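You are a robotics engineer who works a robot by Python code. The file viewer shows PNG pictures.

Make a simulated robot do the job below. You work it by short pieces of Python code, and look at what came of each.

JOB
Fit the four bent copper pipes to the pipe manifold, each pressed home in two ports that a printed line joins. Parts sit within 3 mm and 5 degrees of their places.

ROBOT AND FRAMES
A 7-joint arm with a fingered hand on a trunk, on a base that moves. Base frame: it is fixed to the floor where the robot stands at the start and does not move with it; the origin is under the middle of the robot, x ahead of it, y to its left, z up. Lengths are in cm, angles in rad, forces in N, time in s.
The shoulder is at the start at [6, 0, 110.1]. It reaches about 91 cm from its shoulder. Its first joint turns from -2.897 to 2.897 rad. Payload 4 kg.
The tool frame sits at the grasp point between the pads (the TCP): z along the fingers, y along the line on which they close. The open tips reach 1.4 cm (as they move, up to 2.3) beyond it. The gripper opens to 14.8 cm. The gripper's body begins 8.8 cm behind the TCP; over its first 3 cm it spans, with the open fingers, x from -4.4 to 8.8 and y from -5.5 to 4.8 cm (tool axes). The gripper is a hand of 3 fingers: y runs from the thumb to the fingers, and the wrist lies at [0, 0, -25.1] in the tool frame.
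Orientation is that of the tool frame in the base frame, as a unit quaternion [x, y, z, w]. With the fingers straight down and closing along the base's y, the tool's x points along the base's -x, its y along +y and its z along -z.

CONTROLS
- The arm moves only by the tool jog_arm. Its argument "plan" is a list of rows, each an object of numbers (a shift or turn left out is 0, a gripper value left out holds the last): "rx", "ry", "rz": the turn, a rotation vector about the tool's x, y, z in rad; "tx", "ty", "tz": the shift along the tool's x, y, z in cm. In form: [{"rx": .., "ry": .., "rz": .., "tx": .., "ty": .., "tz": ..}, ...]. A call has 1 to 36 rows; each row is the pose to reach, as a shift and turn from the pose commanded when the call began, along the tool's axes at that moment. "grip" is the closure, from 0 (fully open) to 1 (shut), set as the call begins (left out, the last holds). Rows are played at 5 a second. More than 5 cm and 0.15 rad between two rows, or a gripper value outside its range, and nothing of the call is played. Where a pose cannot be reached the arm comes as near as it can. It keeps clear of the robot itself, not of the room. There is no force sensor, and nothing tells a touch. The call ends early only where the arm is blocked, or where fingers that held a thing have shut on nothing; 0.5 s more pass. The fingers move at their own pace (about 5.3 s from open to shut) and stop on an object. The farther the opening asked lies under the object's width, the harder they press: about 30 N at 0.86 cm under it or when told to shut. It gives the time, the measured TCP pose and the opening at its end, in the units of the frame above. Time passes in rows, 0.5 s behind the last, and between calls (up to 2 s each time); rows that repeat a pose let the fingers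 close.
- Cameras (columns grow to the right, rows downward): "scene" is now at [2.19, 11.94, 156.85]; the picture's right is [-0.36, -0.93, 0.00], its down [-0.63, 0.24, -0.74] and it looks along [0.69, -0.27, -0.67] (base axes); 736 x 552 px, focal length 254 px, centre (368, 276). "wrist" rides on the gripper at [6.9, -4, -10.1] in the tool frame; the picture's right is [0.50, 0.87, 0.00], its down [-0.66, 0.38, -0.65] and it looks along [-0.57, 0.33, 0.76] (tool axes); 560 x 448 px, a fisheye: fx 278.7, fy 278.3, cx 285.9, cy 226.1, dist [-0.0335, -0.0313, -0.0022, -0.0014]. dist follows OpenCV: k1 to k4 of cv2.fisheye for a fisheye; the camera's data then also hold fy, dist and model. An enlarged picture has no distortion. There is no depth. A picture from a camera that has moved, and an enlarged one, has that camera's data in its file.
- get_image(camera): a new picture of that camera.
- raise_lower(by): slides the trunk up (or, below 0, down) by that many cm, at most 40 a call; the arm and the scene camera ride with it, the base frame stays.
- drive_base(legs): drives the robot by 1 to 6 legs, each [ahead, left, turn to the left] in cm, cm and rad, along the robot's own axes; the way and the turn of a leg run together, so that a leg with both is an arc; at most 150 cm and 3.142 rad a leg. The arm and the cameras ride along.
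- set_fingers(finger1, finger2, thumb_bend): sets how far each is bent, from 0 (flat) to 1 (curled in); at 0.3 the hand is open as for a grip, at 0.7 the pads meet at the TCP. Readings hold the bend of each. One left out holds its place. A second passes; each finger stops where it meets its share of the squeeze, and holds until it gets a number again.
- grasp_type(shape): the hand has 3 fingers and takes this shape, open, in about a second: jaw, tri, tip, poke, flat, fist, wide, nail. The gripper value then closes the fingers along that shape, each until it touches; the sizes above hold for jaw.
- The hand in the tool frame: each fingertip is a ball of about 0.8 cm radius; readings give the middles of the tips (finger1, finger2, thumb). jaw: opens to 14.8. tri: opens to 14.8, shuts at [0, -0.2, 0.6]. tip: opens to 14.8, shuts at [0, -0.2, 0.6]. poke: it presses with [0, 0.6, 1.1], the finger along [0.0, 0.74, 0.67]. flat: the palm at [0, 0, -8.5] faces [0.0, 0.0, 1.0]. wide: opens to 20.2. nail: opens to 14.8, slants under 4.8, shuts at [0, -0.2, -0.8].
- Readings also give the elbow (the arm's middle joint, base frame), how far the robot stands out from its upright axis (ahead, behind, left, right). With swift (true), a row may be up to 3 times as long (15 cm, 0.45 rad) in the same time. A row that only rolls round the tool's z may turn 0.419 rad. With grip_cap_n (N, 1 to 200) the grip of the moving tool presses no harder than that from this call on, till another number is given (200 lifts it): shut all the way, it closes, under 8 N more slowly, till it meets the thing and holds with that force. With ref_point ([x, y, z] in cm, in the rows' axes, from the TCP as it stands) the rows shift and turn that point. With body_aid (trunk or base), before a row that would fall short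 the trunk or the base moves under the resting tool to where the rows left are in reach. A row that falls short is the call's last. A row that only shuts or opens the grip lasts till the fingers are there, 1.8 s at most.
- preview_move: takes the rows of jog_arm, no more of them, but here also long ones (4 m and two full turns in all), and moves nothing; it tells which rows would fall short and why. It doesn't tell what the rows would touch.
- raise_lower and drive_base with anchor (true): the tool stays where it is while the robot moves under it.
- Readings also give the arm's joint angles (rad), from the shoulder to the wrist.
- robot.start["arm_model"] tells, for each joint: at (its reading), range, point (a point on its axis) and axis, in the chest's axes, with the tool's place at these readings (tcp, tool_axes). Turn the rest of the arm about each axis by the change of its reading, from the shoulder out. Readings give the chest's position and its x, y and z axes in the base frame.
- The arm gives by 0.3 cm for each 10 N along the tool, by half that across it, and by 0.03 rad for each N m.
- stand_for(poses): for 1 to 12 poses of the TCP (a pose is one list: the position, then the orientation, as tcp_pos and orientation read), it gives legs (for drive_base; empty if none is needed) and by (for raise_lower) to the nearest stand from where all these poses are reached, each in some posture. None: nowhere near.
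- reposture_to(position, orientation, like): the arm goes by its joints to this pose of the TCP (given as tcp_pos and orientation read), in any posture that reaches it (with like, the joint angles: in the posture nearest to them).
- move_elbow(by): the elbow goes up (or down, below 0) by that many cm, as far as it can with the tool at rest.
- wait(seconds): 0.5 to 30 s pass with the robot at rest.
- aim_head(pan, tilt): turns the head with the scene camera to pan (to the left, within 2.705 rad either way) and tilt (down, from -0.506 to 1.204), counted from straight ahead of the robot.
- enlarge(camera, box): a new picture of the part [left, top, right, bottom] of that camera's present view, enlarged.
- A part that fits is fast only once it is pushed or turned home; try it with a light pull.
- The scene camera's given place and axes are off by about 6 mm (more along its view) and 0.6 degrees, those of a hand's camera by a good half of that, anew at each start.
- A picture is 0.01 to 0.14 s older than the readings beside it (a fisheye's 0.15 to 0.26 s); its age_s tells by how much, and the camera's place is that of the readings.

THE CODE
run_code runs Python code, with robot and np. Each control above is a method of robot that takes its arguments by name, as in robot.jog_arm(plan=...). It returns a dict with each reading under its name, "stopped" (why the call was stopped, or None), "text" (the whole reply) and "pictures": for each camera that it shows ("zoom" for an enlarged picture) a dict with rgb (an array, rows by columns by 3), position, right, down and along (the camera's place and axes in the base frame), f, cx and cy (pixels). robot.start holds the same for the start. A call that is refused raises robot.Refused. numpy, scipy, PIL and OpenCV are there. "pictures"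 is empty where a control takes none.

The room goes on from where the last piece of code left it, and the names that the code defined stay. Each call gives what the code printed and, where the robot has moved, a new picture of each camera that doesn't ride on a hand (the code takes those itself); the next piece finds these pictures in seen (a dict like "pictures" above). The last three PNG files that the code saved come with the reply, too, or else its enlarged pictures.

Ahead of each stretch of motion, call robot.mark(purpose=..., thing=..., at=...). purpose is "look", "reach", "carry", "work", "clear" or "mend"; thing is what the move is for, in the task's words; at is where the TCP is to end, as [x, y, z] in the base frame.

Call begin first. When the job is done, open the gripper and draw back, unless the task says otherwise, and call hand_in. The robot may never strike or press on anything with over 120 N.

Request:
begin()

```text
The code runs in /workdir/runs/start0.
time_s: 0.0
tcp_pos: [24.86, -20.81, 107.47]
orientation: [0.0, 1.0, 0.0, 0.0]
finger_gap: 14.8
shape: jaw
bend: [0.3, 0.3, 0.3]
fingertips: [[7.08, 4.11, 0.58], [-7.09, 4.12, 0.59], [-0.01, -8.19, 0.63]]
joint angles: [-0.016, -0.255, -0.726, 2.218, -0.187, 1.122, -2.183]
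elbow: [0.45, -2.57, 143.26]
trunk travel left (down, up): [-53.6, 5.4]
robot x, y, heading: [0.1, 0.15, 0.004]
stands out: [33.2, 28.5, 31.3, 29.8]
chest position: [0.05, 0.04, 110.07]
chest axes: [[1.0, 0.0, 0.0], [0.0, 1.0, 0.0], [0.0, 0.0, 1.0]]
head pan, tilt: [-0.367, 0.737]
at 0 s; pictures: scene
```

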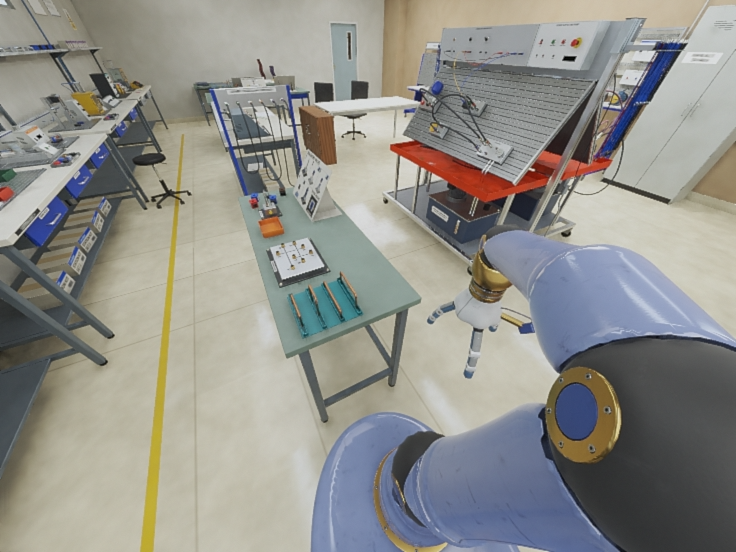

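```python
import numpy as np, cv2
from PIL import Image
print(robot.start.keys())
print(robot.start['arm_model'])
p=robot.start['pictures']['scene']
print({k:v for k,v in p.items() if k!='rgb'})
def save(p,n): Image.fromarray(np.asarray(p['rgb']).astype(np.uint8)).save(n)
z1=robot.enlarge(camera='scene',box=[255,222,347,291])['pictures']['zoom']
z2=robot.enlarge(camera='scene',box=[275,268,375,343])['pictures']['zoom']
z3=robot.enlarge(camera='scene',box=[200,140,500,365])['pictures']['zoom']
print({k:v for k,v in z1.items() if k!='rgb'}, z1['rgb'].shape)
save(z1,'z1.png');save(z2,'z2.png');save(z3,'z3.png')
```

```text
dict_keys(['stopped', 'text', 'time_s', 'tcp_pos', 'orientation', 'finger_gap', 'shape', 'bend', 'fingertips', 'joint angles', 'elbow', 'trunk travel left (down, up)', 'robot x, y, heading', 'stands out', 'chest position', 'chest axes', 'head pan, tilt', 'pictures', 'arm_model'])
{'at': [-0.01623, -0.25552, -0.72676, 2.21849, -0.18762, 1.12294, -2.18306], 'range': [[-2.86234, 2.86234], [-1.46608, 2.05949], [-2.56563, 2.56563], [0.03491, 2.56563], [-2.86234, 2.86234], [-2.00713, 2.00713], [-3.00197, 3.00197]], 'point': [[6.0, 0.0, -16.17], [6.0, 0.0, 0.02], [3.45, -0.04, 9.79], [0.18, -2.52, 33.28], [8.69, -9.33, 32.03], [24.91, -20.73, 22.5], [24.91, -20.73, 15.5]], 'axis': [[0.0, 0.0, -1.0], [-0.0162, 0.9999, 0.0], [-0.2527, -0.0041, 0.9675], [0.6307, 0.7576, 0.168], [0.7376, -0.518, -0.4331], [0.5747, 0.8184, -0.0001], [-0.0001, 0.0, -1.0]], 'slides': [False, False, False, False, False, False, False], 'tcp': [24.91, -20.73, -2.57], 'tool_axes': [[-1.0, -0.0001, 0.0001], [-0.0001, 1.0, 0.0], [-0.0001, 0.0, -1.0]]}
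{'position': array([  2.19,  11.94, 156.85]), 'right': array([-0.3591, -0.9333,  0.    ]), 'down': array([-0.6272,  0.2413, -0.7405]), 'along': array([ 0.6911, -0.2659, -0.6721]), 'f': 253.6, 'cx': 368.0, 'cy': 276.0, 'age_s': 0.03}
{'position': array([  2.19,  11.94, 156.85]), 'right': array([-0.3591, -0.9333,  0.    ]), 'down': array([-0.6272,  0.2413, -0.7405]), 'along': array([ 0.6911, -0.2659, -0.6721]), 'f': 2029.2, 'cx': 904.0, 'cy': 432.0, 'age_s': 0.03} (552, 736, 3)
at 0 s; pictures: z1.png, z2.png, z3.png
```

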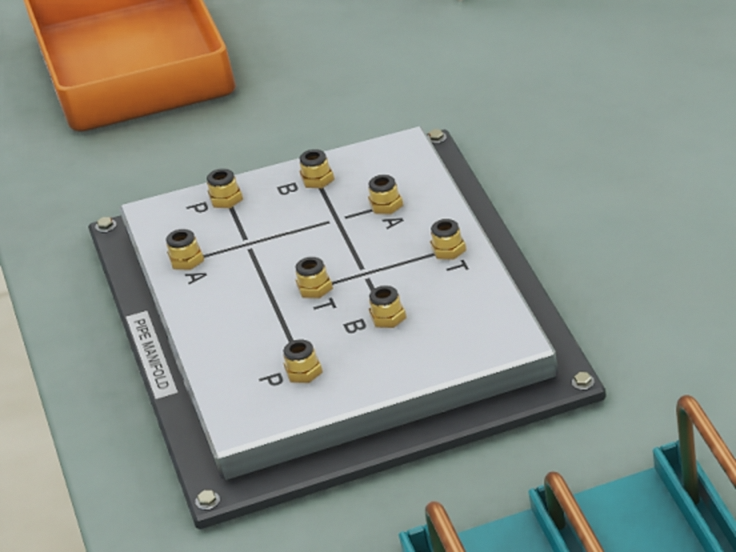

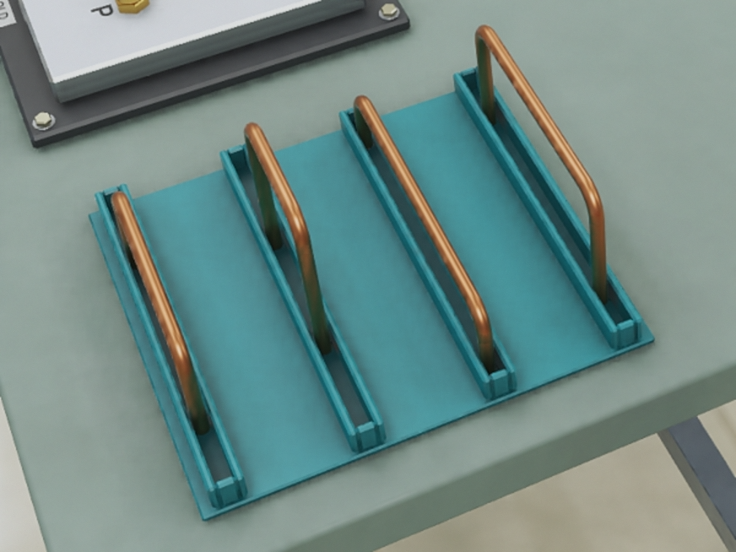

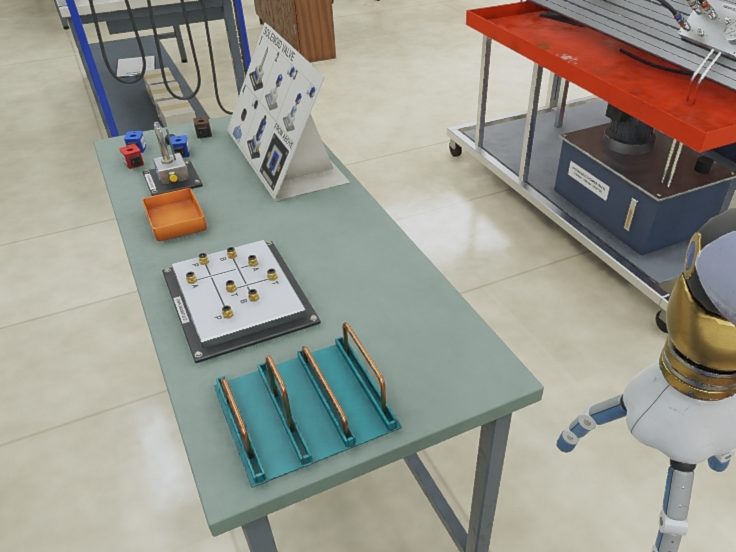

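```python
w0=robot.get_image(camera='wrist')['pictures']['wrist']
print({k:v for k,v in w0.items() if k!='rgb'})
save(w0,'w0.png')
za=robot.enlarge(camera='scene',box=[270,235,322,274])['pictures']['zoom']
save(za,'za.png')
print({k:v for k,v in za.items() if k!='rgb'})
S0=robot.start['pictures']['scene']
def ray(p,u,v):
    if 'dist' in p and p.get('dist') is not None and np.any(np.array(p['dist'])!=0):
        K=np.array([[p['f'],0,p['cx']],[0,p.get('fy',p['f']),p['cy']],[0,0,1.]])
        x,y=cv2.fisheye.undistortPoints(np.array([[[u,v]]],float),K,np.array(p['dist'],float))[0,0]
    else:
        x=(u-p['cx'])/p['f'];y=(v-p['cy'])/p.get('fy',p['f'])
    d=np.array(p['right'])*x+np.array(p['down'])*y+np.array(p['along'])
    return np.array(p['position'],float),d/np.linalg.norm(d)
def onz(p,u,v,z):
    o,d=ray(p,u,v);return o+d*(z-o[2])/d[2]
print('feet',onz(S0,324,421,0),onz(S0,392,386,0))
for z in (70,75,80,85):
    print(z,onz(z3,211,527,z),onz(z3,543,388,z),onz(z3,95,143,z))
```

```text
{'position': array([ 18.12, -24.74, 117.65]), 'right': array([-5.006e-01,  8.657e-01, -4.000e-04]), 'down': array([0.6556, 0.3794, 0.6529]), 'along': array([ 0.5653,  0.3265, -0.7575]), 'f': 278.7, 'cx': 285.9, 'cy': 226.1, 'fy': 278.3, 'dist': array([-0.0335, -0.0313, -0.0022, -0.0014]), 'model': 'fisheye', 'age_s': 0.187}
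{'position': array([  2.19,  11.94, 156.85]), 'right': array([-0.3591, -0.9333,  0.    ]), 'down': array([-0.6272,  0.2413, -0.7405]), 'along': array([ 0.6911, -0.2659, -0.6721]), 'f': 3590.1, 'cx': 1387.1, 'cy': 580.3, 'age_s': 0.03}
feet [58.71540422 16.80750526  0.        ] [ 62.99520361 -27.46773781   0.        ]
70 [61.14618528 22.60756561 70.        ] [ 68.31288155 -40.05035588  70.        ] [210.22318441  38.44861282  70.        ]
75 [57.7520468  21.99342827 75.        ] [ 64.50615262 -37.05724386  75.        ] [198.246605    36.92249809  75.        ]
80 [54.35790833 21.37929093 80.        ] [ 60.69942369 -34.06413183  80.        ] [186.27002559  35.39638336  80.        ]
85 [50.96376986 20.76515359 85.        ] [ 56.89269476 -31.07101981  85.        ] [174.29344617  33.87026864  85.        ]
at 0 s; pictures: w0.png, za.png
```

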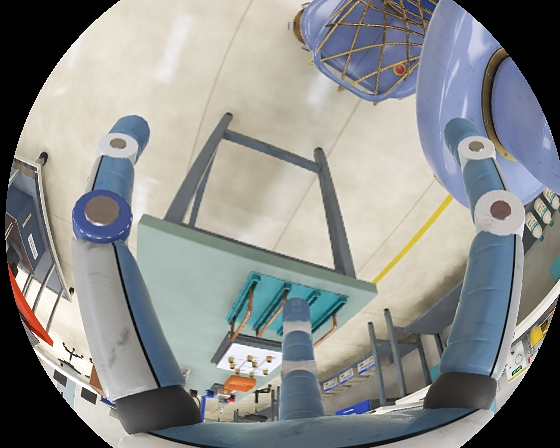

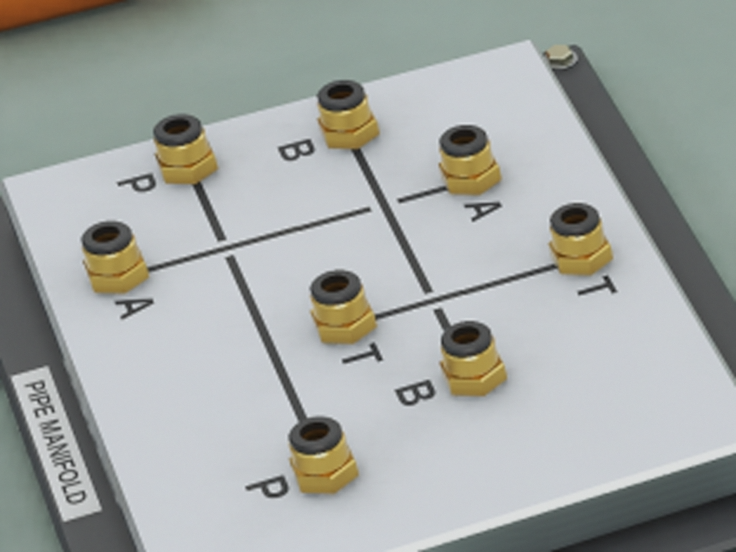

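```python
wz=robot.enlarge(camera='wrist',box=[205,260,365,388])['pictures']['zoom']
print({k:v for k,v in wz.items() if k!='rgb'},wz['rgb'].shape)
save(wz,'wz.png')
wz2=robot.enlarge(camera='wrist',box=[205,325,295,397])['pictures']['zoom']
save(wz2,'wz2.png')
def tri(obs):
    A=np.zeros((3,3));b=np.zeros(3);rs=[]
    for p,u,v in obs:
        o,d=ray(p,u,v);M=np.eye(3)-np.outer(d,d);A+=M;b+=M@o;rs.append((o,M))
    x=np.linalg.solve(A,b)
    return np.round(x,2),[round(float(np.linalg.norm(M@(x-o))),2) for o,M in rs]
print(tri([(z3,211,527),(w0,377,291)]),tri([(z3,543,388),(w0,139,221)]))
```

```text
{'position': array([ 18.12, -24.74, 117.65]), 'right': array([-5.006e-01,  8.657e-01, -4.000e-04]), 'down': array([0.6556, 0.3794, 0.6529]), 'along': array([ 0.5653,  0.3265, -0.7575]), 'f': 810.7, 'cx': 283.2, 'cy': -53.9, 'age_s': 0.187} (560, 560, 3)
(array([54.01, 21.47, 79.71]), [0.46, 0.46]) (array([ 61.58, -34.73,  78.46]), [0.28, 0.28])
at 0 s; pictures: wz.png, wz2.png
```

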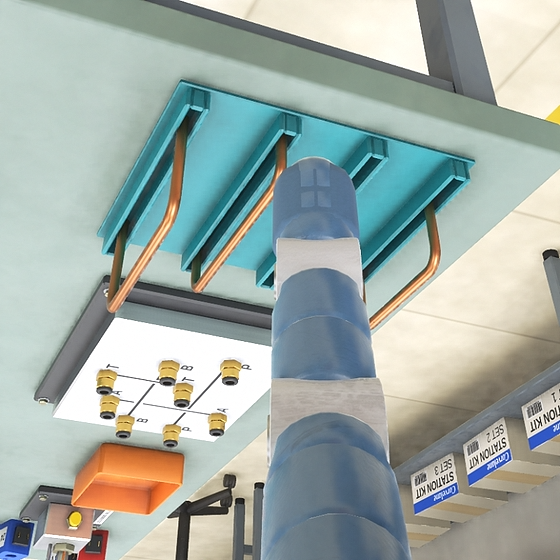

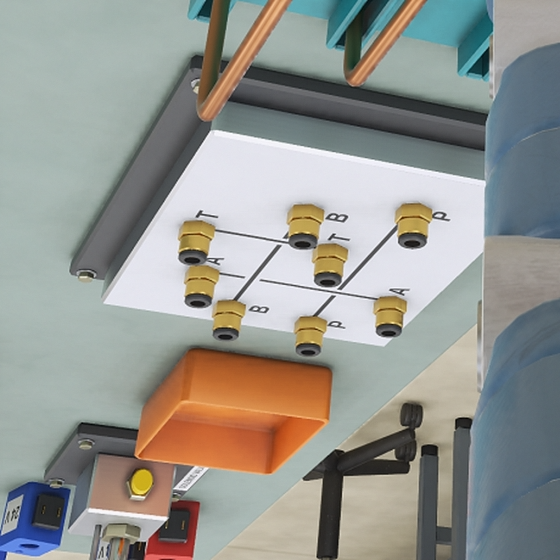

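```python
pa={'Pf':(177.5,126),'Bf':(341.5,92),'Ar':(463.5,136),'Tr':(574.5,215),'Al':(107,235),'Tl':(336,283),'Bn':(467.5,335),'Pn':(316,432)}
pw={'Pf':(308,350),'Bf':(225.5,335),'Ar':(197.5,303),'Tr':(191.5,259),'Al':(388,332),'Tl':(327.5,281.5),'Bn':(302.5,243),'Pn':(412,242)}
P0={}
for k in pa:
    P0[k],e=tri([(za,*pa[k]),(wz2,*pw[k])]);print(k,P0[k],e)
zz=np.mean([v[2] for v in P0.values()])
Q={k:onz(za,*pa[k],zz) for k in pa}
for a,b in(('Pf','Pn'),('Al','Ar'),('Bf','Bn'),('Tl','Tr')):
    d=Q[a]-Q[b];print(a,np.round(Q[a],2),np.round(Q[b],2),np.linalg.norm(d),np.degrees(np.arctan2(d[1],d[0])))
print('rack',tri([(z2,204,519),(wz,475,161)]),tri([(z2,654,341),(wz,181,80)]))
print('manifold',tri([(z1,556,353),(wz2,213,130)]),tri([(z1,421,127),(wz2,103,303)]),tri([(z1,123,206),(wz2,385,346)]))
zt=79.5
for n,(bn,bf,tn,tf) in {1:((200,430),(131,262),(180,350),(120,197)),2:((323,349),(274,246),(302,226),(252,128)),3:((487,366),(366,144),(482,312),(361,101)),4:((600,298),(488,120),(594,196),(485,31))}.items():
    print(n,np.round(onz(z2,*bn,zt+1),1),np.round(onz(z2,*bf,zt+1),1))
print('pipe4 far bend',tri([(z2,485,34),(wz,113,306)]),'near',tri([(z2,594,203),(wz,172,214)]))
print('pipe3 far bend',tri([(z2,361,103),(wz,198,287)]))
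print('pipe1 near bend',tri([(z2,180,357),(wz,433,268)]))
```

```text
Pf [110.91  14.3   86.01] [0.3, 0.3]
Bf [110.98   8.76  86.02] [0.27, 0.27]
Ar [106.92   5.3   86.01] [0.25, 0.25]
Tr [101.34   2.67  85.85] [0.24, 0.24]
Al [105.44  17.21  86.03] [0.26, 0.26]
Tl [100.22  10.62  85.97] [0.27, 0.27]
Bn [96.12  7.14 85.89] [0.26, 0.26]
Pn [92.98 12.36 85.88] [0.27, 0.27]
Pf [111.45  14.15  85.96] [93.27 12.23 85.96] 18.290096106378034 6.0362045361036065
Al [105.95  17.09  85.96] [107.36   5.14  85.96] 12.032894685071689 96.71705134211533
Bf [111.5    8.6   85.96] [96.4   7.   85.96] 15.180098408452915 6.065966534698238
Tl [100.64  10.47  85.96] [101.53   2.53  85.96] 7.992866696339828 96.40113083609647
rack (array([57.56, 15.02, 80.99]), [0.38, 0.38]) (array([60.51, -8.78, 80.57]), [0.24, 0.24])
manifold (array([90.07, -0.99, 83.85]), [0.23, 0.23]) (array([114.41,   1.75,  84.36]), [0.23, 0.23]) (array([112.06,  20.22,  84.5 ]), [0.3, 0.3])
1 [63.7 14.2 80.5] [76.2 15.7 80.5]
2 [66.5  7.3 80.5] [74.5  8.2 80.5]
3 [62.4 -0.3 80.5] [80.5  1.6 80.5]
4 [64.6 -7.2 80.5] [79.9 -5.6 80.5]
pipe4 far bend (array([77.89, -5.38, 88.73]), [0.16, 0.16]) near (array([63.83, -6.9 , 88.64]), [0.09, 0.09])
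pipe3 far bend (array([78.63,  1.84, 85.18]), [0.24, 0.24])
pipe1 near bend (array([62.81, 14.12, 87.25]), [0.02, 0.02])
at 0 s; pictures: none, as the robot has not moved
```

```python
from scipy.spatial.transform import Rotation as Ro
def Rdown(yaw):
    x=np.array([np.cos(yaw),np.sin(yaw),0]);z=np.array([0,0,-1.]);return np.c_[x,np.cross(z,x),z]
def qd(yaw): return list(Ro.from_matrix(Rdown(yaw)).as_quat())
a=np.radians(6.1)
poses=[[68.5,14.8,87]+qd(a),[71,-6.1,88]+qd(a),[71,-6.1,102]+qd(a),[102.2,13.2,88]+qd(a),[106.5,11.1,90]+qd(a-np.pi/2),[101,6.5,104]+qd(a-np.pi/2)]
r=robot.stand_for(poses=[[float(x) for x in p] for p in poses]);print(r['text'])
for z in (15,25,35): print('base',z,[np.round(onz(w0,*uv,z),1) for uv in((378,102),(330,78),(305,45),(294,28),(410,96))])
for z in (80,90,100): print('mount',z,[np.round(onz(S0,*uv,z),1) for uv in((385,412),(335,440),(312,520))],[np.round(onz(w0,*uv,z),1) for uv in((417,90),(430,160),(470,207))])
print('left bench feet',[np.round(onz(S0,*uv,0),1) for uv in((104,364),(111,337),(147,209),(50,358))],'line',onz(S0,155,450,0),onz(S0,174,250,0),'stool',onz(S0,185,203,0))
print('bench top',onz(S0,10,247,80),onz(S0,105,135,80))
```

```text
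legs: [[67.5, 45.0, 0.0]]
by: 0.0
base 15 [array([22.4, 18.6, 15. ]), array([25.1, -2.2, 15. ]), array([ 18.8, -16.7,  15. ]), array([ 14.9, -23.4,  15. ]), array([11.7, 27.9, 15. ])]
base 25 [array([21.9, 14.4, 25. ]), array([24.4, -4.4, 25. ]), array([ 18.8, -17.4,  25. ]), array([ 15.2, -23.5,  25. ]), array([12.3, 22.8, 25. ])]
base 35 [array([21.5, 10.1, 35. ]), array([23.8, -6.6, 35. ]), array([ 18.7, -18.2,  35. ]), array([ 15.5, -23.7,  35. ]), array([13. , 17.6, 35. ])]
mount 80 [array([26. , -2.4, 80. ]), array([24.4, 12.7, 80. ]), array([11.5, 21.5, 80. ])] [array([14.3, -5.1, 80. ]), array([21.8,  4.9, 80. ]), array([23.1, 21.2, 80. ])]
mount 90 [array([22.9, -0.5, 90. ]), array([21.5, 12.6, 90. ]), array([10.3, 20.3, 90. ])] [array([ 15.3, -10.3,  90. ]), array([20.8, -3. , 90. ]), array([21.8,  9. , 90. ])]
mount 100 [array([ 19.8,   1.4, 100. ]), array([ 18.6,  12.5, 100. ]), array([  9.,  19., 100.])] [array([ 16.3, -15.5, 100. ]), array([ 19.8, -10.9, 100. ]), array([ 20.5,  -3.2, 100. ])]
left bench feet [array([145.2, 145.2,   0. ]), array([169. , 148.1,   0. ]), array([387.3, 171.2,   0. ]), array([163.7, 181. ,   0. ])] line [ 76.93218602 102.78604655   0.        ] [273.20246648 123.31195751   0.        ] stool [388.64640662 127.49634922   0.        ]
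bench top [168.30683372 145.90845447  80.        ] [418.99265004 179.52898917  80.        ]
at 0 s; pictures: scene
```

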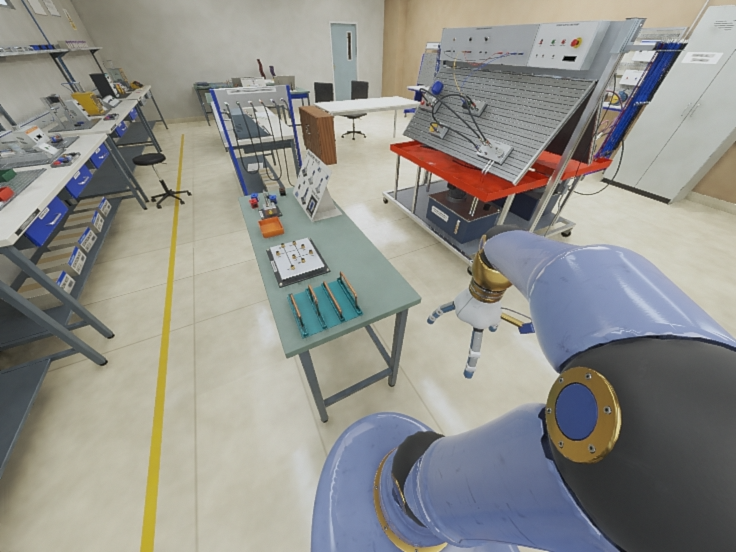

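```python
import pickle
ang=np.radians(6.1);U=np.array([np.cos(ang),np.sin(ang)]);V=np.array([-np.sin(ang),np.cos(ang)])
tgt=np.array([54.3,21.4])+24*U+33*V
th=ang-np.pi/2
M=np.array([[np.sin(th),-(1-np.cos(th))],[1-np.cos(th),np.sin(th)]])/th
al=np.linalg.solve(M,tgt);print(tgt,al,th)
Rz=np.array([[np.cos(th),-np.sin(th)],[np.sin(th),np.cos(th)]])
e=tgt+Rz@np.array([24.86,-20.81])
robot.mark(purpose='reach',thing='bent copper pipes in their rack',at=[float(e[0]),float(e[1]),107.5])
r=robot.drive_base(legs=[[float(al[0]),float(al[1]),float(th)]])
print(r['text'])
```

```text
[74.65739631 56.76348987] [ 19.25420001 100.90002354] -1.4643312424232424
time_s: 6.1
tcp_pos: [56.62, 29.95, 107.53]
orientation: [0.675, 0.738, -0.001, 0.001]
finger_gap: 14.8
shape: jaw
bend: [0.3, 0.3, 0.3]
fingertips: [[7.08, 4.11, 0.58], [-7.09, 4.12, 0.59], [-0.01, -8.19, 0.63]]
joint angles: [-0.016, -0.255, -0.726, 2.218, -0.188, 1.122, -2.183]
elbow: [72.85, 55.99, 143.54]
trunk travel left (down, up): [-53.6, 5.4]
robot x, y, heading: [75.11, 56.52, -1.483]
stands out: [33.2, 30.7, 31.6, 29.8]
chest position: [75.01, 56.5, 110.19]
chest axes: [[0.0878, -0.9961, -0.0001], [0.9961, 0.0878, 0.0002], [-0.0002, -0.0001, 1.0]]
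head pan, tilt: [-0.367, 0.737]
cut short: leg 1
at 6 s; pictures: scene
```

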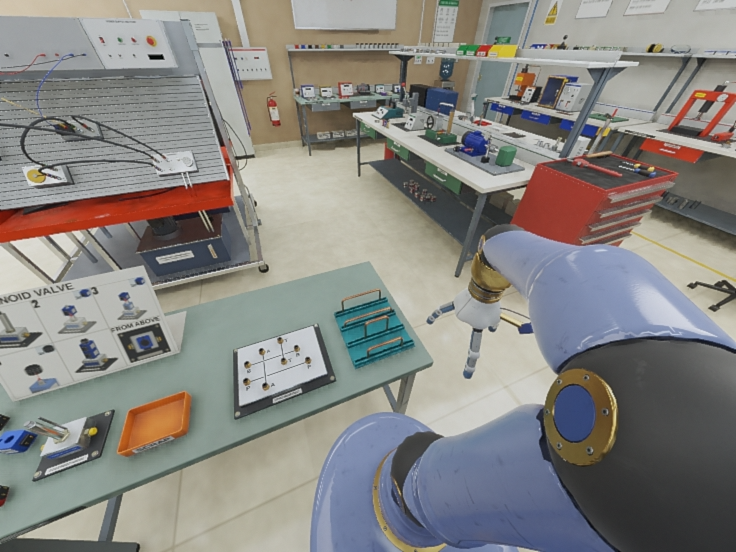

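```python
print(r['stopped'],{k:v for k,v in r.items() if k not in('text','pictures')})
R1=r
S1=seen['scene'];print({k:v for k,v in S1.items() if k!='rgb'})
def zoom(cam,box,n=None):
    rr=robot.enlarge(camera=cam,box=[int(round(b)) for b in box]);p=rr['pictures']['zoom'];p['cam']=cam
    if n: save(p,n)
    return p
s1m=zoom('scene',[222,322,346,420],'s1m.png')
s1r=zoom('scene',[312,280,434,372],'s1r.png')
rr=robot.get_image(camera='wrist');print(rr['text']);w1=rr['pictures']['wrist'];save(w1,'w1.png')
for p in (s1m,s1r,w1):print({k:v for k,v in p.items() if k!='rgb'},p['rgb'].shape)
```

```text
None {'stopped': None, 'time_s': 6.1, 'tcp_pos': [56.62, 29.95, 107.53], 'orientation': [0.675, 0.738, -0.001, 0.001], 'finger_gap': 14.8, 'shape': 'jaw', 'bend': [0.3, 0.3, 0.3], 'fingertips': [[7.08, 4.11, 0.58], [-7.09, 4.12, 0.59], [-0.01, -8.19, 0.63]], 'joint angles': [-0.016, -0.255, -0.726, 2.218, -0.188, 1.122, -2.183], 'elbow': [72.85, 55.99, 143.54], 'trunk travel left (down, up)': [-53.6, 5.4], 'robot x, y, heading': [75.11, 56.52, -1.483], 'stands out': [33.2, 30.7, 31.6, 29.8], 'chest position': [75.01, 56.5, 110.19], 'chest axes': [[0.0878, -0.9961, -0.0001], [0.9961, 0.0878, 0.0002], [-0.0002, -0.0001, 1.0]], 'head pan, tilt': [-0.367, 0.737], 'cut short': 'leg 1'}
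{'position': array([ 87.19,  55.41, 156.85]), 'right': array([-9.612e-01,  2.757e-01, -1.000e-04]), 'down': array([ 0.1854,  0.6462, -0.7403]), 'along': array([-0.204 , -0.7117, -0.6722]), 'f': 253.6, 'cx': 368.0, 'cy': 276.0, 'age_s': 0.029}
taken
{'position': array([ 87.19,  55.41, 156.85]), 'right': array([-9.612e-01,  2.757e-01, -1.000e-04]), 'down': array([ 0.1854,  0.6462, -0.7403]), 'along': array([-0.204 , -0.7117, -0.6722]), 'f': 1428.7, 'cx': 841.1, 'cy': -259.1, 'age_s': 0.029, 'cam': 'scene'} (552, 736, 3)
{'position': array([ 87.19,  55.41, 156.85]), 'right': array([-9.612e-01,  2.757e-01, -1.000e-04]), 'down': array([ 0.1854,  0.6462, -0.7403]), 'along': array([-0.204 , -0.7117, -0.6722]), 'f': 1521.9, 'cx': 338.0, 'cy': -24.0, 'age_s': 0.029, 'cam': 'scene'} (552, 736, 3)
{'position': array([ 52.08,  36.47, 117.7 ]), 'right': array([ 0.8192,  0.5736, -0.    ]), 'down': array([ 0.4339, -0.6198,  0.6539]), 'along': array([ 0.3751, -0.5356, -0.7566]), 'f': 278.7, 'cx': 285.9, 'cy': 226.1, 'fy': 278.3, 'dist': array([-0.0335, -0.0313, -0.0022, -0.0014]), 'model': 'fisheye', 'age_s': 0.186} (448, 560, 3)
at 6 s; pictures: s1m.png, s1r.png, w1.png
```

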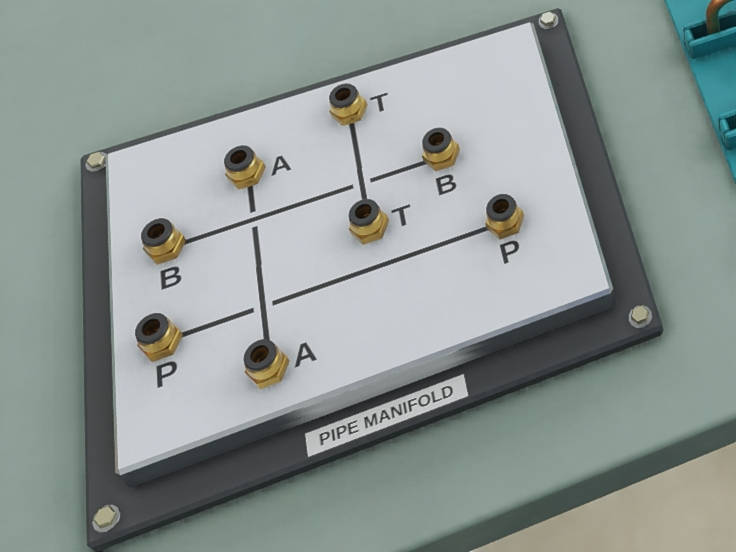

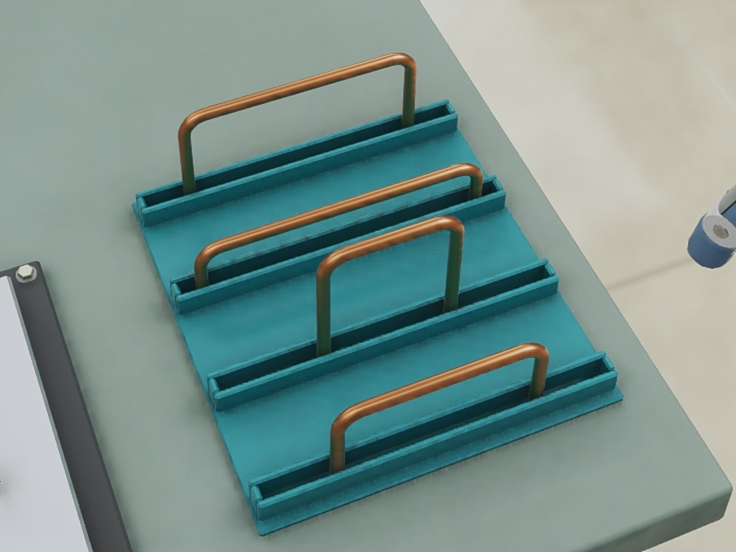

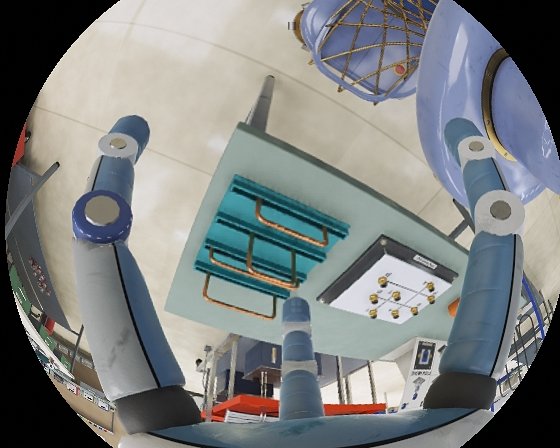

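```python
w1m=zoom('wrist',[358,248,448,338],'w1m.png')
w1r=zoom('wrist',[188,165,356,333],'w1r.png')
for p in (w1m,w1r):print({k:v for k,v in p.items() if k!='rgb'},p['rgb'].shape)
```

```text
{'position': array([ 52.08,  36.47, 117.7 ]), 'right': array([ 0.8192,  0.5736, -0.    ]), 'down': array([ 0.4339, -0.6198,  0.6539]), 'along': array([ 0.3751, -0.5356, -0.7566]), 'f': 1204.3, 'cx': -320.5, 'cy': -73.1, 'age_s': 0.186, 'cam': 'wrist'} (560, 560, 3)
{'position': array([ 52.08,  36.47, 117.7 ]), 'right': array([ 0.8192,  0.5736, -0.    ]), 'down': array([ 0.4339, -0.6198,  0.6539]), 'along': array([ 0.3751, -0.5356, -0.7566]), 'f': 840.8, 'cx': 329.7, 'cy': 198.1, 'age_s': 0.186, 'cam': 'wrist'} (560, 560, 3)
at 6 s; pictures: w1m.png, w1r.png
```

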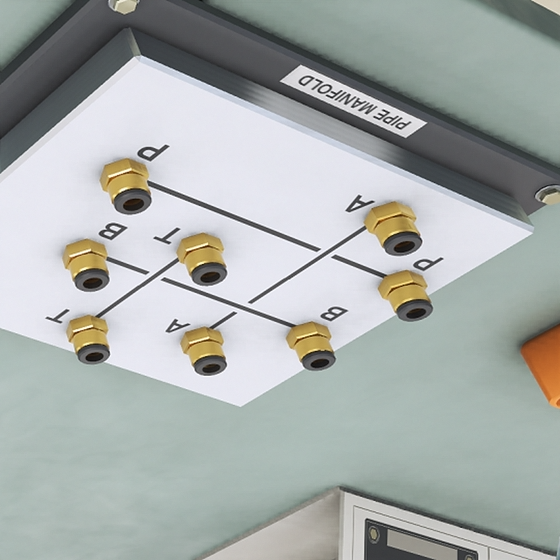

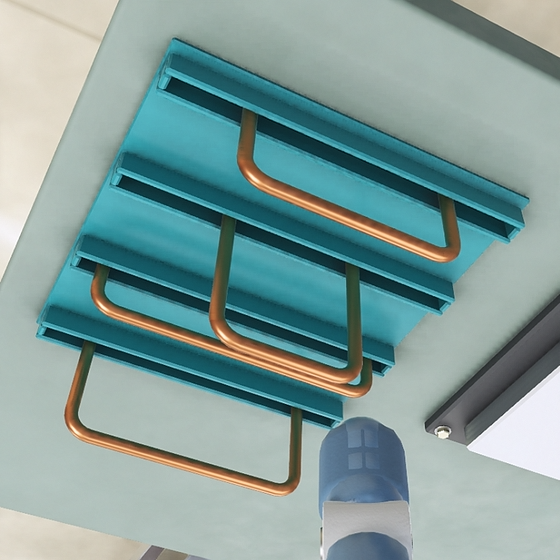

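```python
from scipy.optimize import least_squares
from scipy import ndimage as ndi
for p in (z1,z2,z3,za): p['cam']='scene'
for p in (wz,wz2): p['cam']='wrist'
ps1={'Pf':(154,329),'Bf':(159,234),'Ar':(240.5,160),'Tr':(344,97.5),'Al':(261.5,355),'Tl':(364.5,213),'Bn':(437.5,141),'Pn':(501.5,208)}
pw1={'Pf':(415,313),'Bf':(319,363),'Ar':(211,368),'Tr':(94.5,356),'Al':(404,246),'Tl':(209.5,276),'Bn':(92.5,283),'Pn':(132.5,204)}
def sheet(items,n,half=24,sc=6,cols=4,gain=1.0):
    ims=[]
    for p,u,v,*rest in items:
        Mx=np.array([[sc,0,-(u-half)*sc],[0,sc,-(v-half)*sc]],float)
        im=cv2.warpAffine(np.asarray(p['rgb']).astype(np.uint8),Mx,(int(2*half*sc),int(2*half*sc)),flags=cv2.INTER_CUBIC)
        if gain!=1: im=(255*(im/255.)**(1/gain)).astype(np.uint8)
        c=int(half*sc);cv2.drawMarker(im,(c,c),(0,255,0),cv2.MARKER_CROSS,9,1)
        for pts in rest:
            for q in pts: cv2.circle(im,(int(round((q[0]-u+half)*sc)),int(round((q[1]-v+half)*sc))),1,(255,0,255),-1)
        ims.append(im)
    while len(ims)%cols: ims.append(np.zeros_like(ims[0]))
    Image.fromarray(np.vstack([np.hstack(ims[i:i+cols]) for i in range(0,len(ims),cols)])).save(n)
sheet([(s1m,*ps1[k]) for k in ps1]+[(w1m,*pw1[k]) for k in pw1],'c.png',half=28,sc=5,gain=1.8)
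```

```text
at 6 s; pictures: c.png
```

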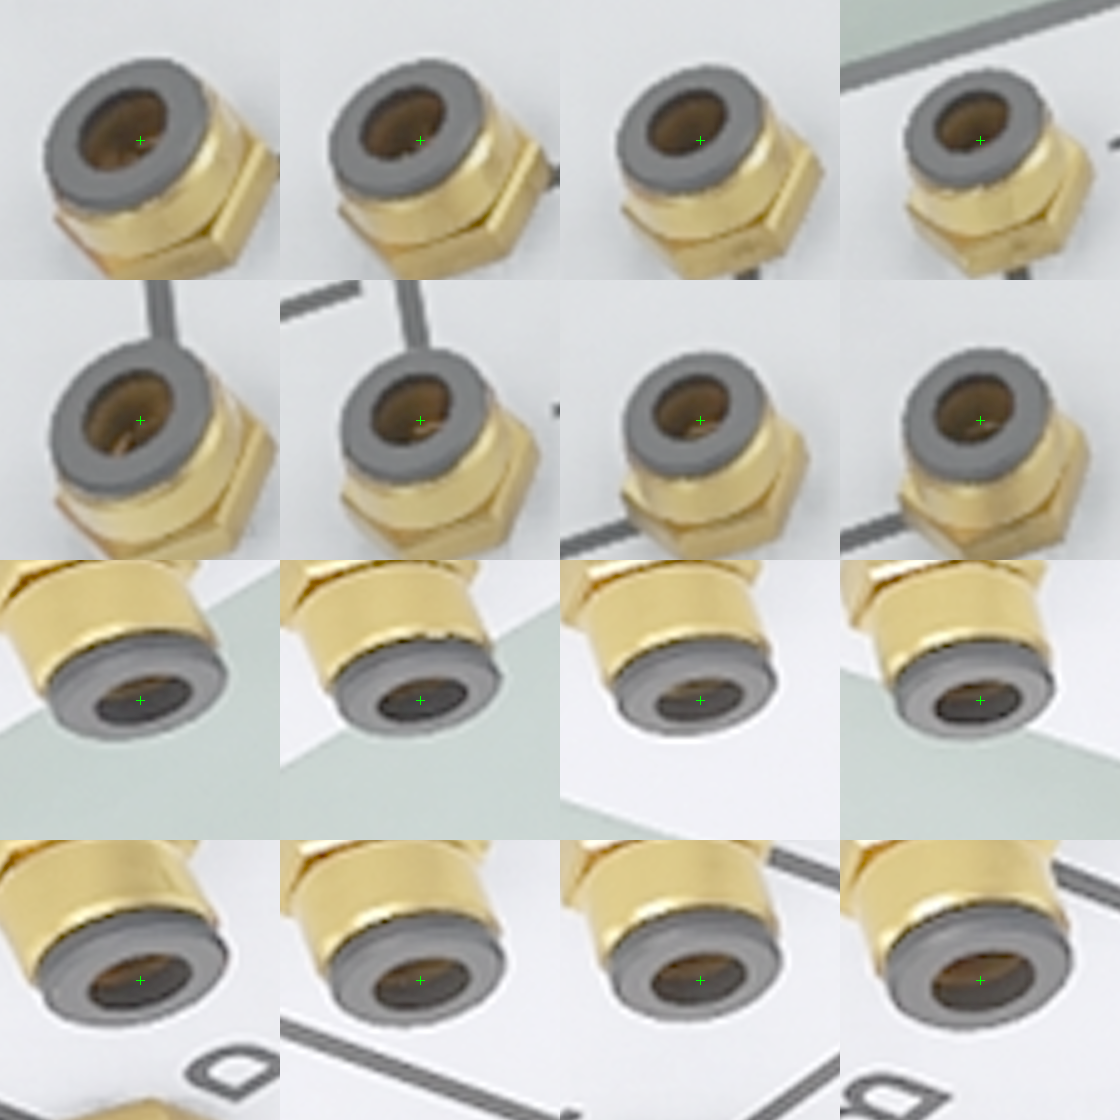

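```python
CAL={'scene':np.zeros(6),'wrist':np.zeros(6)}
def campose(p,cal=None):
    cal=CAL if cal is None else cal
    R=np.c_[p['right'],p['down'],p['along']]
    if '_R' not in p:
        u,s,vt=np.linalg.svd(R);p['_R']=u@vt
    R=p['_R'];c=cal[p['cam']]
    o=np.array(p['position'])+R@c[:3];R2=R@Ro.from_rotvec(c[3:]).as_matrix()
    g=cal.get(p.get('grp'))
    if g is not None:
        o=o+R2@g[:3];R2=R2@Ro.from_rotvec(g[3:]).as_matrix()
    return o,R2
def proj(p,X,cal=None):
    o,R=campose(p,cal);Y=(np.asarray(X,float)-o)@R
    if p.get('model')=='fisheye':
        rr=np.hypot(Y[...,0],Y[...,1]);t=np.arctan2(rr,Y[...,2]);k=p['dist']
        td=t*(1+k[0]*t**2+k[1]*t**4+k[2]*t**6+k[3]*t**8)
        return np.stack([p['f']*td*Y[...,0]/rr+p['cx'],p['fy']*td*Y[...,1]/rr+p['cy']],-1)
    return np.stack([p['f']*Y[...,0]/Y[...,2]+p['cx']-.5,p['f']*Y[...,1]/Y[...,2]+p['cy']-.5],-1)
def ray(p,u,v):
    o,R=campose(p)
    if p.get('model')=='fisheye':
        K=np.array([[p['f'],0,p['cx']],[0,p['fy'],p['cy']],[0,0,1.]])
        x,y=cv2.fisheye.undistortPoints(np.array([[[u,v]]],float),K,np.array(p['dist'],float))[0,0]
    else: x=(u+.5-p['cx'])/p['f'];y=(v+.5-p['cy'])/p['f']
    d=R@np.array([x,y,1]);return o,d/np.linalg.norm(d)
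def samp(im,pts): return ndi.map_coordinates(im,[pts[...,1],pts[...,0]],order=1,mode='nearest')
def hole(p,uv,z=86.,search=6,rads=np.arange(.42,.56,.02)):
    B=np.asarray(p['rgb']).astype(float)[...,2];B=np.log(np.clip(ndi.gaussian_filter(B,.7),0,110)+15)
    X=onz(p,*uv,z);t=np.linspace(0,2*np.pi,48,endpoint=False)
    e=proj(p,X+.5*np.c_[np.cos(t),np.sin(t),0*t])-proj(p,X)
    tn=np.roll(e,-1,0)-np.roll(e,1,0);n=np.c_[tn[:,1],-tn[:,0]];n/=np.linalg.norm(n,axis=1)[:,None];n*=np.sign((n*e).sum(1))[:,None]
    w=max(1.0,np.abs(e).max()/14)
    def sc(x):
        q=np.array(uv)+x[:2]+e*x[2]/.5
        return -np.mean(np.clip(samp(B,q+w*n)-samp(B,q-w*n),-.7,.7))
    best=min(((sc(np.array([a,b,r])),a,b,r) for a in np.arange(-search,search+.1,w) for b in np.arange(-search,search+.1,w) for r in (.46,.5)))
    from scipy.optimize import minimize
    x0=np.array(best[1:]);m=minimize(sc,x0,method='Nelder-Mead',options={'initial_simplex':np.vstack([x0,x0+np.diag([.7,.7,.02])]),'xatol':1e-2,'fatol':1e-5})
    return np.array(uv)+m.x[:2],m.x[2],-m.fun,np.array(uv)+m.x[:2]+e*m.x[2]/.5
for p,g in((z1,'s0'),(z2,'s0'),(z3,'s0'),(za,'s0'),(wz,'w0'),(wz2,'w0'),(s1m,'s1'),(s1r,'s1'),(w1m,'w1'),(w1r,'w1')):p['grp']=g
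OBS=[];it=[]
for p,d in((za,pa),(wz2,pw),(s1m,ps1),(w1m,pw1)):
    for k in d:
        c,rad,s,e=hole(p,d[k],search=4 if p is s1m else 2);OBS.append((p,k,c,.4));it.append((p,*c,e[::2]));print(p['grp'],k,np.round(c,1),round(rad,3),round(s,2))
sheet(it,'c.png',half=20,sc=4,cols=8,gain=1.8)
for k in pa: print(k,tri([(p,*c) for p,kk,c,s in OBS if kk==k]))
```

```text
s0 Pf [176.3 126. ] 0.418 0.61
s0 Bf [339.9  91.5] 0.415 0.63
s0 Ar [462.5 136.6] 0.417 0.62
s0 Tr [573.7 215.5] 0.42 0.62
s0 Al [105.1 233.6] 0.417 0.64
s0 Tl [334.4 283.2] 0.422 0.65
s0 Bn [465.  334.7] 0.418 0.64
s0 Pn [314.  430.9] 0.426 0.65
w0 Pf [307.7 352.4] 0.426 0.7
w0 Bf [225.  336.6] 0.436 0.7
w0 Ar [197.  303.1] 0.42 0.7
w0 Tr [191.7 259.9] 0.437 0.7
w0 Al [388.3 333.1] 0.416 0.7
w0 Tl [327.2 282.2] 0.405 0.7
w0 Bn [302.1 244.1] 0.407 0.7
w0 Pn [411.9 243.5] 0.416 0.7
s1 Pf [150.5 326.7] 0.417 0.7
s1 Bf [155.4 230.5] 0.425 0.7
s1 Ar [237.8 156.4] 0.431 0.7
s1 Tr [342.3  93.8] 0.414 0.7
s1 Al [258.9 353.3] 0.43 0.69
s1 Tl [362.4 211. ] 0.418 0.7
s1 Bn [435.4 138.5] 0.415 0.69
s1 Pn [500.  205.7] 0.416 0.7
w1 Pf [415.7 313.1] 0.427 0.7
w1 Bf [319.7 363. ] 0.425 0.7
w1 Ar [211. 368.] 0.415 0.7
w1 Tr [ 94.  356.7] 0.439 0.7
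w1 Al [403.8 246.3] 0.432 0.7
w1 Tl [209.7 276.7] 0.427 0.7
w1 Bn [ 91.6 282.7] 0.437 0.7
w1 Pn [133.3 204.5] 0.415 0.7
Pf (array([111.1 ,  14.14,  86.15]), [0.03, 0.52, 0.7, 0.2])
Bf (array([111.25,   8.62,  86.13]), [0.02, 0.5, 0.66, 0.17])
Ar (array([107.17,   5.13,  86.07]), [0.05, 0.5, 0.66, 0.13])
Tr (array([101.47,   2.49,  86.02]), [0.08, 0.52, 0.66, 0.09])
Al (array([105.79,  17.07,  86.09]), [0.06, 0.57, 0.75, 0.2])
Tl (array([100.57,  10.45,  86.02]), [0.07, 0.56, 0.73, 0.14])
Bn (array([96.47,  6.96, 85.97]), [0.1, 0.56, 0.73, 0.12])
Pn (array([93.37, 12.17, 85.96]), [0.1, 0.61, 0.78, 0.11])
at 6 s; pictures: c.png
```

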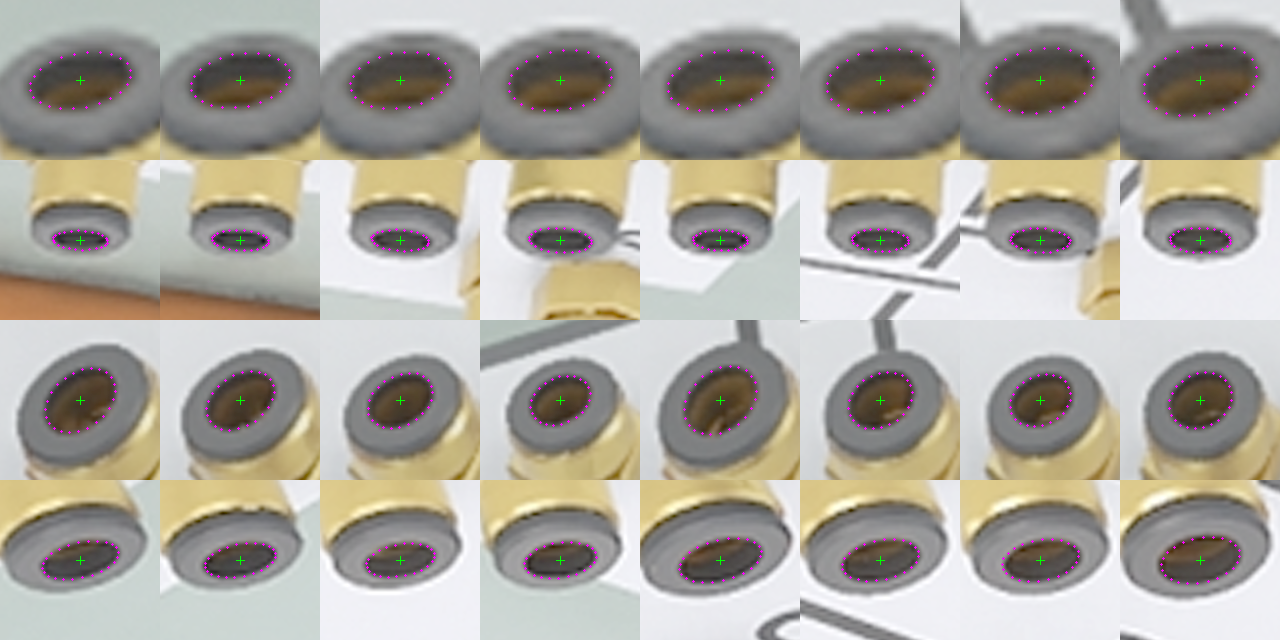

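```python
OBS=[(p,k,c,(.8 if p is za else .4)) for p,k,c,s in OBS]
OBS+=[(z2,'r_nl',np.array([204,519.]),1.5),(wz,'r_nl',np.array([475,161.]),1.5),(s1r,'r_nl',np.array([622.5,397.]),1.5),(w1r,'r_nl',np.array([172.5,39.5]),1.5),
(z2,'r_nr',np.array([654,340.]),1.5),(wz,'r_nr',np.array([181,81.]),1.5),(w1r,'r_nr',np.array([36,337.]),1.5),
(z2,'r_fl',np.array([88,215.]),1.5),(s1r,'r_fl',np.array([260,534.]),1.5),(w1r,'r_fl',np.array([529,199.]),1.5)]
PTS={}
PORTS=list(pa)
def BA(sp=.05,sr=.002,verbose=True):
    keys=sorted({o[1] for o in OBS});grps=sorted({o[0]['grp'] for o in OBS})
    for k in keys:
        if k not in PTS: PTS[k]=tri([(p,*c) for p,kk,c,s in OBS if kk==k])[0]
    def unpack(x):
        cal={'scene':x[:6],'wrist':x[6:12]};i=12
        for g in grps: cal[g]=x[i:i+6];i+=6
        return cal,{k:x[i+3*j:i+3*j+3] for j,k in enumerate(keys)}
    def res(x):
        cal,P=unpack(x)
        r=[(proj(p,P[k],cal)-c)/s for p,k,c,s in OBS]
        r+=[cal['scene']/np.array([.5,.5,.8,.008,.008,.008]),cal['wrist']/np.array([.3,.3,.45,.005,.005,.005])]
        r+=[cal[g]/np.array([sp]*3+[sr]*3) for g in grps]
        zs=np.array([P[k][2] for k in PORTS]);r.append((zs-zs.mean())/.003)
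        return np.concatenate(r)
    x0=np.concatenate([CAL['scene'],CAL['wrist']]+[CAL.get(g,np.zeros(6)) for g in grps]+[PTS[k] for k in keys])
    s=least_squares(res,x0,x_scale='jac',loss='soft_l1',f_scale=2.)
    cal,P=unpack(s.x);CAL.update(cal);PTS.update(P)
    sd=np.sqrt(np.diag(np.linalg.inv(s.jac.T@s.jac)));sc,sP=unpack(sd)
    if verbose:
        print('rms',np.sqrt(np.mean(s.fun[:2*len(OBS)]**2)))
        for g in cal: print(g,np.round(cal[g][:3],3),np.round(cal[g][3:]*1e3,1),'sd',np.round(sc[g][:3],3),np.round(sc[g][3:]*1e3,1))
        for k in P: print(k,np.round(P[k],3),np.round(sP[k],3))
    for a,b in(('Pf','Pn'),('Al','Ar'),('Bf','Bn'),('Tl','Tr')):
        d=P[a]-P[b];print(a,np.round((P[a]+P[b])/2,3),round(np.linalg.norm(d),3),round(np.degrees(np.arctan2(d[1],d[0])),2))
np.set_printoptions(suppress=True,linewidth=160)
BA()
```

```text
rms 0.9921029625048169
scene [ 0.532 -0.242 -0.406] [-7.   4.3 -0.8] sd [0.299 0.276 0.555] [2.1 3.3 3.2]
wrist [-0.343 -0.085  0.135] [ 6.7 -3.8  6.7] sd [0.212 0.271 0.347] [1.8 2.8 3.2]
s0 [-0.003 -0.001  0.001] [-0.6 -0.3 -0.3] sd [0.049 0.049 0.049] [1.6 1.6 1.6]
s1 [ 0.007 -0.002 -0.002] [0.2 0.5 0.2] sd [0.049 0.049 0.049] [1.6 1.6 1.6]
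w0 [-0.009  0.001  0.001] [-0.  -0.3  0.5] sd [0.049 0.048 0.049] [1.5 1.7 1.6]
w1 [ 0.001 -0.004  0.001] [ 1.  -0.3  0.4] sd [0.049 0.048 0.049] [1.6 1.7 1.5]
Al [105.852  16.443  85.041] [0.281 0.235 0.355]
Ar [107.103   4.393  85.042] [0.276 0.198 0.355]
Bf [111.304   7.884  85.042] [0.303 0.22  0.355]
Bn [96.254  6.308 85.041] [0.217 0.175 0.355]
Pf [111.233  13.451  85.042] [0.307 0.237 0.355]
Pn [93.185 11.579 85.042] [0.208 0.187 0.355]
Tl [100.463   9.797  85.041] [0.243 0.197 0.355]
Tr [101.289   1.766  85.042] [0.241 0.175 0.355]
r_fl [79.395 16.706 80.458] [0.176 0.2   0.377]
r_nl [57.425 14.353 80.429] [0.152 0.184 0.369]
r_nr [59.854 -9.594 80.652] [0.135 0.11  0.381]
Pf [102.209  12.515  85.042] 18.145 5.92
Al [106.478  10.418  85.042] 12.115 95.93
Bf [103.779   7.096  85.042] 15.132 5.98
Tl [100.876   5.781  85.042] 8.074 95.88
at 6 s; pictures: none, as the robot has not moved
```

```python
def upts(L,H,Rb,ds=.25,skip=0.):
    # pipe frame: x along bar, z DOWN the legs, origin mid-bar
    P=[];T=[]
    for s in(-1,1):
        for z in np.arange(H-skip-.1,Rb,-ds): P.append([s*L/2,0,z]);T.append([0,0,1])
        for a in np.arange(.1,np.pi/2,ds/Rb): P.append([s*(L/2-Rb+Rb*np.sin(a)),0,Rb-Rb*np.cos(a)]);T.append([s*np.cos(a),0,np.sin(a)])
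    for x in np.arange(-L/2+Rb,L/2-Rb,ds): P.append([x,0,0]);T.append([1,0,0])
    return np.array(P),np.array(T,float)
def upar(L,H,Rb,ds=.2,skip=0.):
    q=[]
    for s in(-1,1):
        q+=[(0,s,z) for z in np.arange(H-skip-.15,Rb,-ds)]+[(1,s,a) for a in np.arange(.08,np.pi/2,ds/Rb)]
    q+=[(2,0,x) for x in np.arange(-L/2+Rb,L/2-Rb,ds)]
    return np.array(q)
def ueval(q,L,Rb):
    k,s,t=q.T;P=np.zeros((len(q),3));T=P.copy()
    m=k==0;P[m,0]=s[m]*L/2;P[m,2]=t[m];T[m,2]=1
    m=k==1;P[m,0]=s[m]*(L/2-Rb+Rb*np.sin(t[m]));P[m,2]=Rb-Rb*np.cos(t[m]);T[m,0]=s[m]*np.cos(t[m]);T[m,2]=np.sin(t[m])
    m=k==2;P[m,0]=t[m];T[m,0]=1
    return P,T
def sil(p,q,pos,R,L,Rb,rad):
    P,T=ueval(q,L,Rb);P=P@R.T+pos;T=T@R.T;o,_=campose(p)
    n=np.cross(T,P-o);n/=np.linalg.norm(n,axis=1)[:,None]
    E=np.vstack([proj(p,P+rad*n),proj(p,P-rad*n)]);c=proj(p,P)
    t=proj(p,P+.01*T)-c;t/=np.linalg.norm(t,axis=1)[:,None];N=np.c_[t[:,1],-t[:,0]];N=np.vstack([N,N])
    N*=np.sign(((E-np.vstack([c,c]))*N).sum(1))[:,None]
    return E,N
def feat(p):
    if '_F' not in p:
        im=ndi.gaussian_filter(np.asarray(p['rgb']).astype(float),(.7,.7,0))
        p['_I']=im;p['_F']=np.log(im[...,0]+12)-np.log(im[...,2]+12)
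    return p['_F'],p['_I']
def edges(p,E,N,w,thr=.18):
    F,I=feat(p);s=np.arange(-w,w+.01,.25);Q=E[:,None]+s[None,:,None]*N[:,None];d=N[:,None]
    cu=samp(F,Q-2.5*d)-samp(F,Q+2.5*d)
    g=np.sqrt(sum((samp(I[...,c],Q-.7*d)-samp(I[...,c],Q+.7*d))**2 for c in range(3)))
    sc=g*np.clip(cu,0,.35)*(samp(F,Q-3*d)>.05)
    j=sc.argmax(1);i=np.arange(len(E));h,wd=F.shape
    for _ in range(4):
        jm=np.clip(j-1,0,len(s)-1);jp=np.clip(j+1,0,len(s)-1)
        j=np.where((g[i,jp]>g[i,j])&(g[i,jp]>=g[i,jm]),jp,np.where(g[i,jm]>g[i,j],jm,j))
    X=Q[i,j]
    ok=(cu[i,j]>thr)&(g[i,j]>8)&(j>0)&(j<len(s)-1)&(X[:,0]>3)&(X[:,1]>3)&(X[:,0]<wd-4)&(X[:,1]<h-4)&(sc.max(1)>0)
    return X,ok
def fitpipe(pics,pos,R,L,H,Rb=1.2,rad=.4,skip=0.,free=(),ws=(.6,.4,.25,.15,.1),prior=(3,3,3,.2,.2,.2),wts=None):
    q=upar(L,H,Rb,skip=skip);g={'L':L,'Rb':Rb,'rad':rad};x=np.r_[np.zeros(6),[g[f] for f in free]]
    wts=wts or [1]*len(pics)
    def mdl(x):
        gg=dict(g);gg.update(zip(free,x[6:]));return pos+x[:3],R@Ro.from_rotvec(x[3:6]).as_matrix(),gg['L'],gg['Rb'],gg['rad']
    for w in ws:
        D=[]
        for p in pics:
            E,N=sil(p,q,*mdl(x));o,Rc=campose(p);ppc=p['f']/((pos-o)@Rc[:,2])
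            X,ok=edges(p,E,N,max(2.5,w*ppc));D.append((p,X,N,ok))
        def res(x): return np.concatenate([wt*((sil(p,q,*mdl(x))[0]-X)*N).sum(1)[ok] for wt,(p,X,N,ok) in zip(wts,D)]+[x[:6]/np.array(prior)])
        s=least_squares(res,x,loss='cauchy',f_scale=max(.7,w*6),x_scale='jac');x=s.x
    sd=np.sqrt(np.diag(np.linalg.inv(s.jac.T@s.jac)))
    m=mdl(x)
    return dict(pos=m[0],R=m[1],L=m[2],Rb=m[3],rad=m[4],H=H,sd=sd,n=[int(d[3].sum()) for d in D],med=np.median(np.abs(s.fun)),q=q)
def ypr(R):
    yaw=np.arctan2(R[1,0],R[0,0]);return np.degrees(np.r_[yaw,Ro.from_matrix(Rdown(yaw).T@R).as_rotvec()[:2]])
def show(f,name=''): print(name,np.round(f['pos'],3),'yaw,lean,pitch',np.round(ypr(f['R']),2),'L,Rb,r',np.round([f['L'],f['Rb'],f['rad']],3),f['n'],round(f['med'],2))
def overlay(p,fs,n=None,sc=2):
    im=cv2.resize(np.asarray(p['rgb']).astype(np.uint8),None,fx=sc,fy=sc,interpolation=cv2.INTER_CUBIC)
    for f in fs:
        E,N=sil(p,f['q'],f['pos'],f['R'],f['L'],f['Rb'],f['rad'])
        for e in E:
            if np.abs(e).max()<3000: cv2.circle(im,(int(round((e[0]+.5)*sc-.5)),int(round((e[1]+.5)*sc-.5))),1,(255,0,255),-1)
    if n: Image.fromarray(im).save(n)
    return im
LS={'A':12,'T':8,'P':18,'B':15}
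cor={'A':((341,421),(452,254),(539,352),(247,171)),'T':((326,263),(351,374),(453,224),(218,329)),'P':((205,257),(364,391),(473,171),(99,299)),'B':((187,124),(290,488),(405,60),(72,425))}
PIPE={}
for k,c in cor.items():
    a_=tri([(s1r,*c[0]),(w1r,*c[1])])[0];b_=tri([(s1r,*c[2]),(w1r,*c[3])])[0];m=(a_+b_)/2+[0,0,.35]
    f=fitpipe([s1r,w1r,z2],m,Rdown(np.radians(5.93)),LS[k],m[2]-80.6,skip=1.7,free=('L','Rb','rad'),ws=(.3,.2,.1));PIPE[k]=f;show(f,k)
overlay(s1r,PIPE.values(),'a.png');overlay(w1r,PIPE.values(),'b.png');
```

```text
A [68.568 14.117 86.624] yaw,lean,pitch [5.9  0.47 0.05] L,Rb,r [12.111  1.386  0.376] [189, 192, 160] 0.32
T [69.297  7.067 90.263] yaw,lean,pitch [ 5.99 -0.24  0.25] L,Rb,r [8.098 1.439 0.38 ] [124, 137, 152] 0.28
P [70.002  0.059 84.86 ] yaw,lean,pitch [ 6.11 -1.27  0.35] L,Rb,r [18.2    1.506  0.366] [212, 185, 210] 0.47
B [70.745 -6.991 88.472] yaw,lean,pitch [ 5.87  0.05 -0.01] L,Rb,r [15.15   1.429  0.389] [216, 243, 246] 0.27
at 6 s; pictures: a.png, b.png
```

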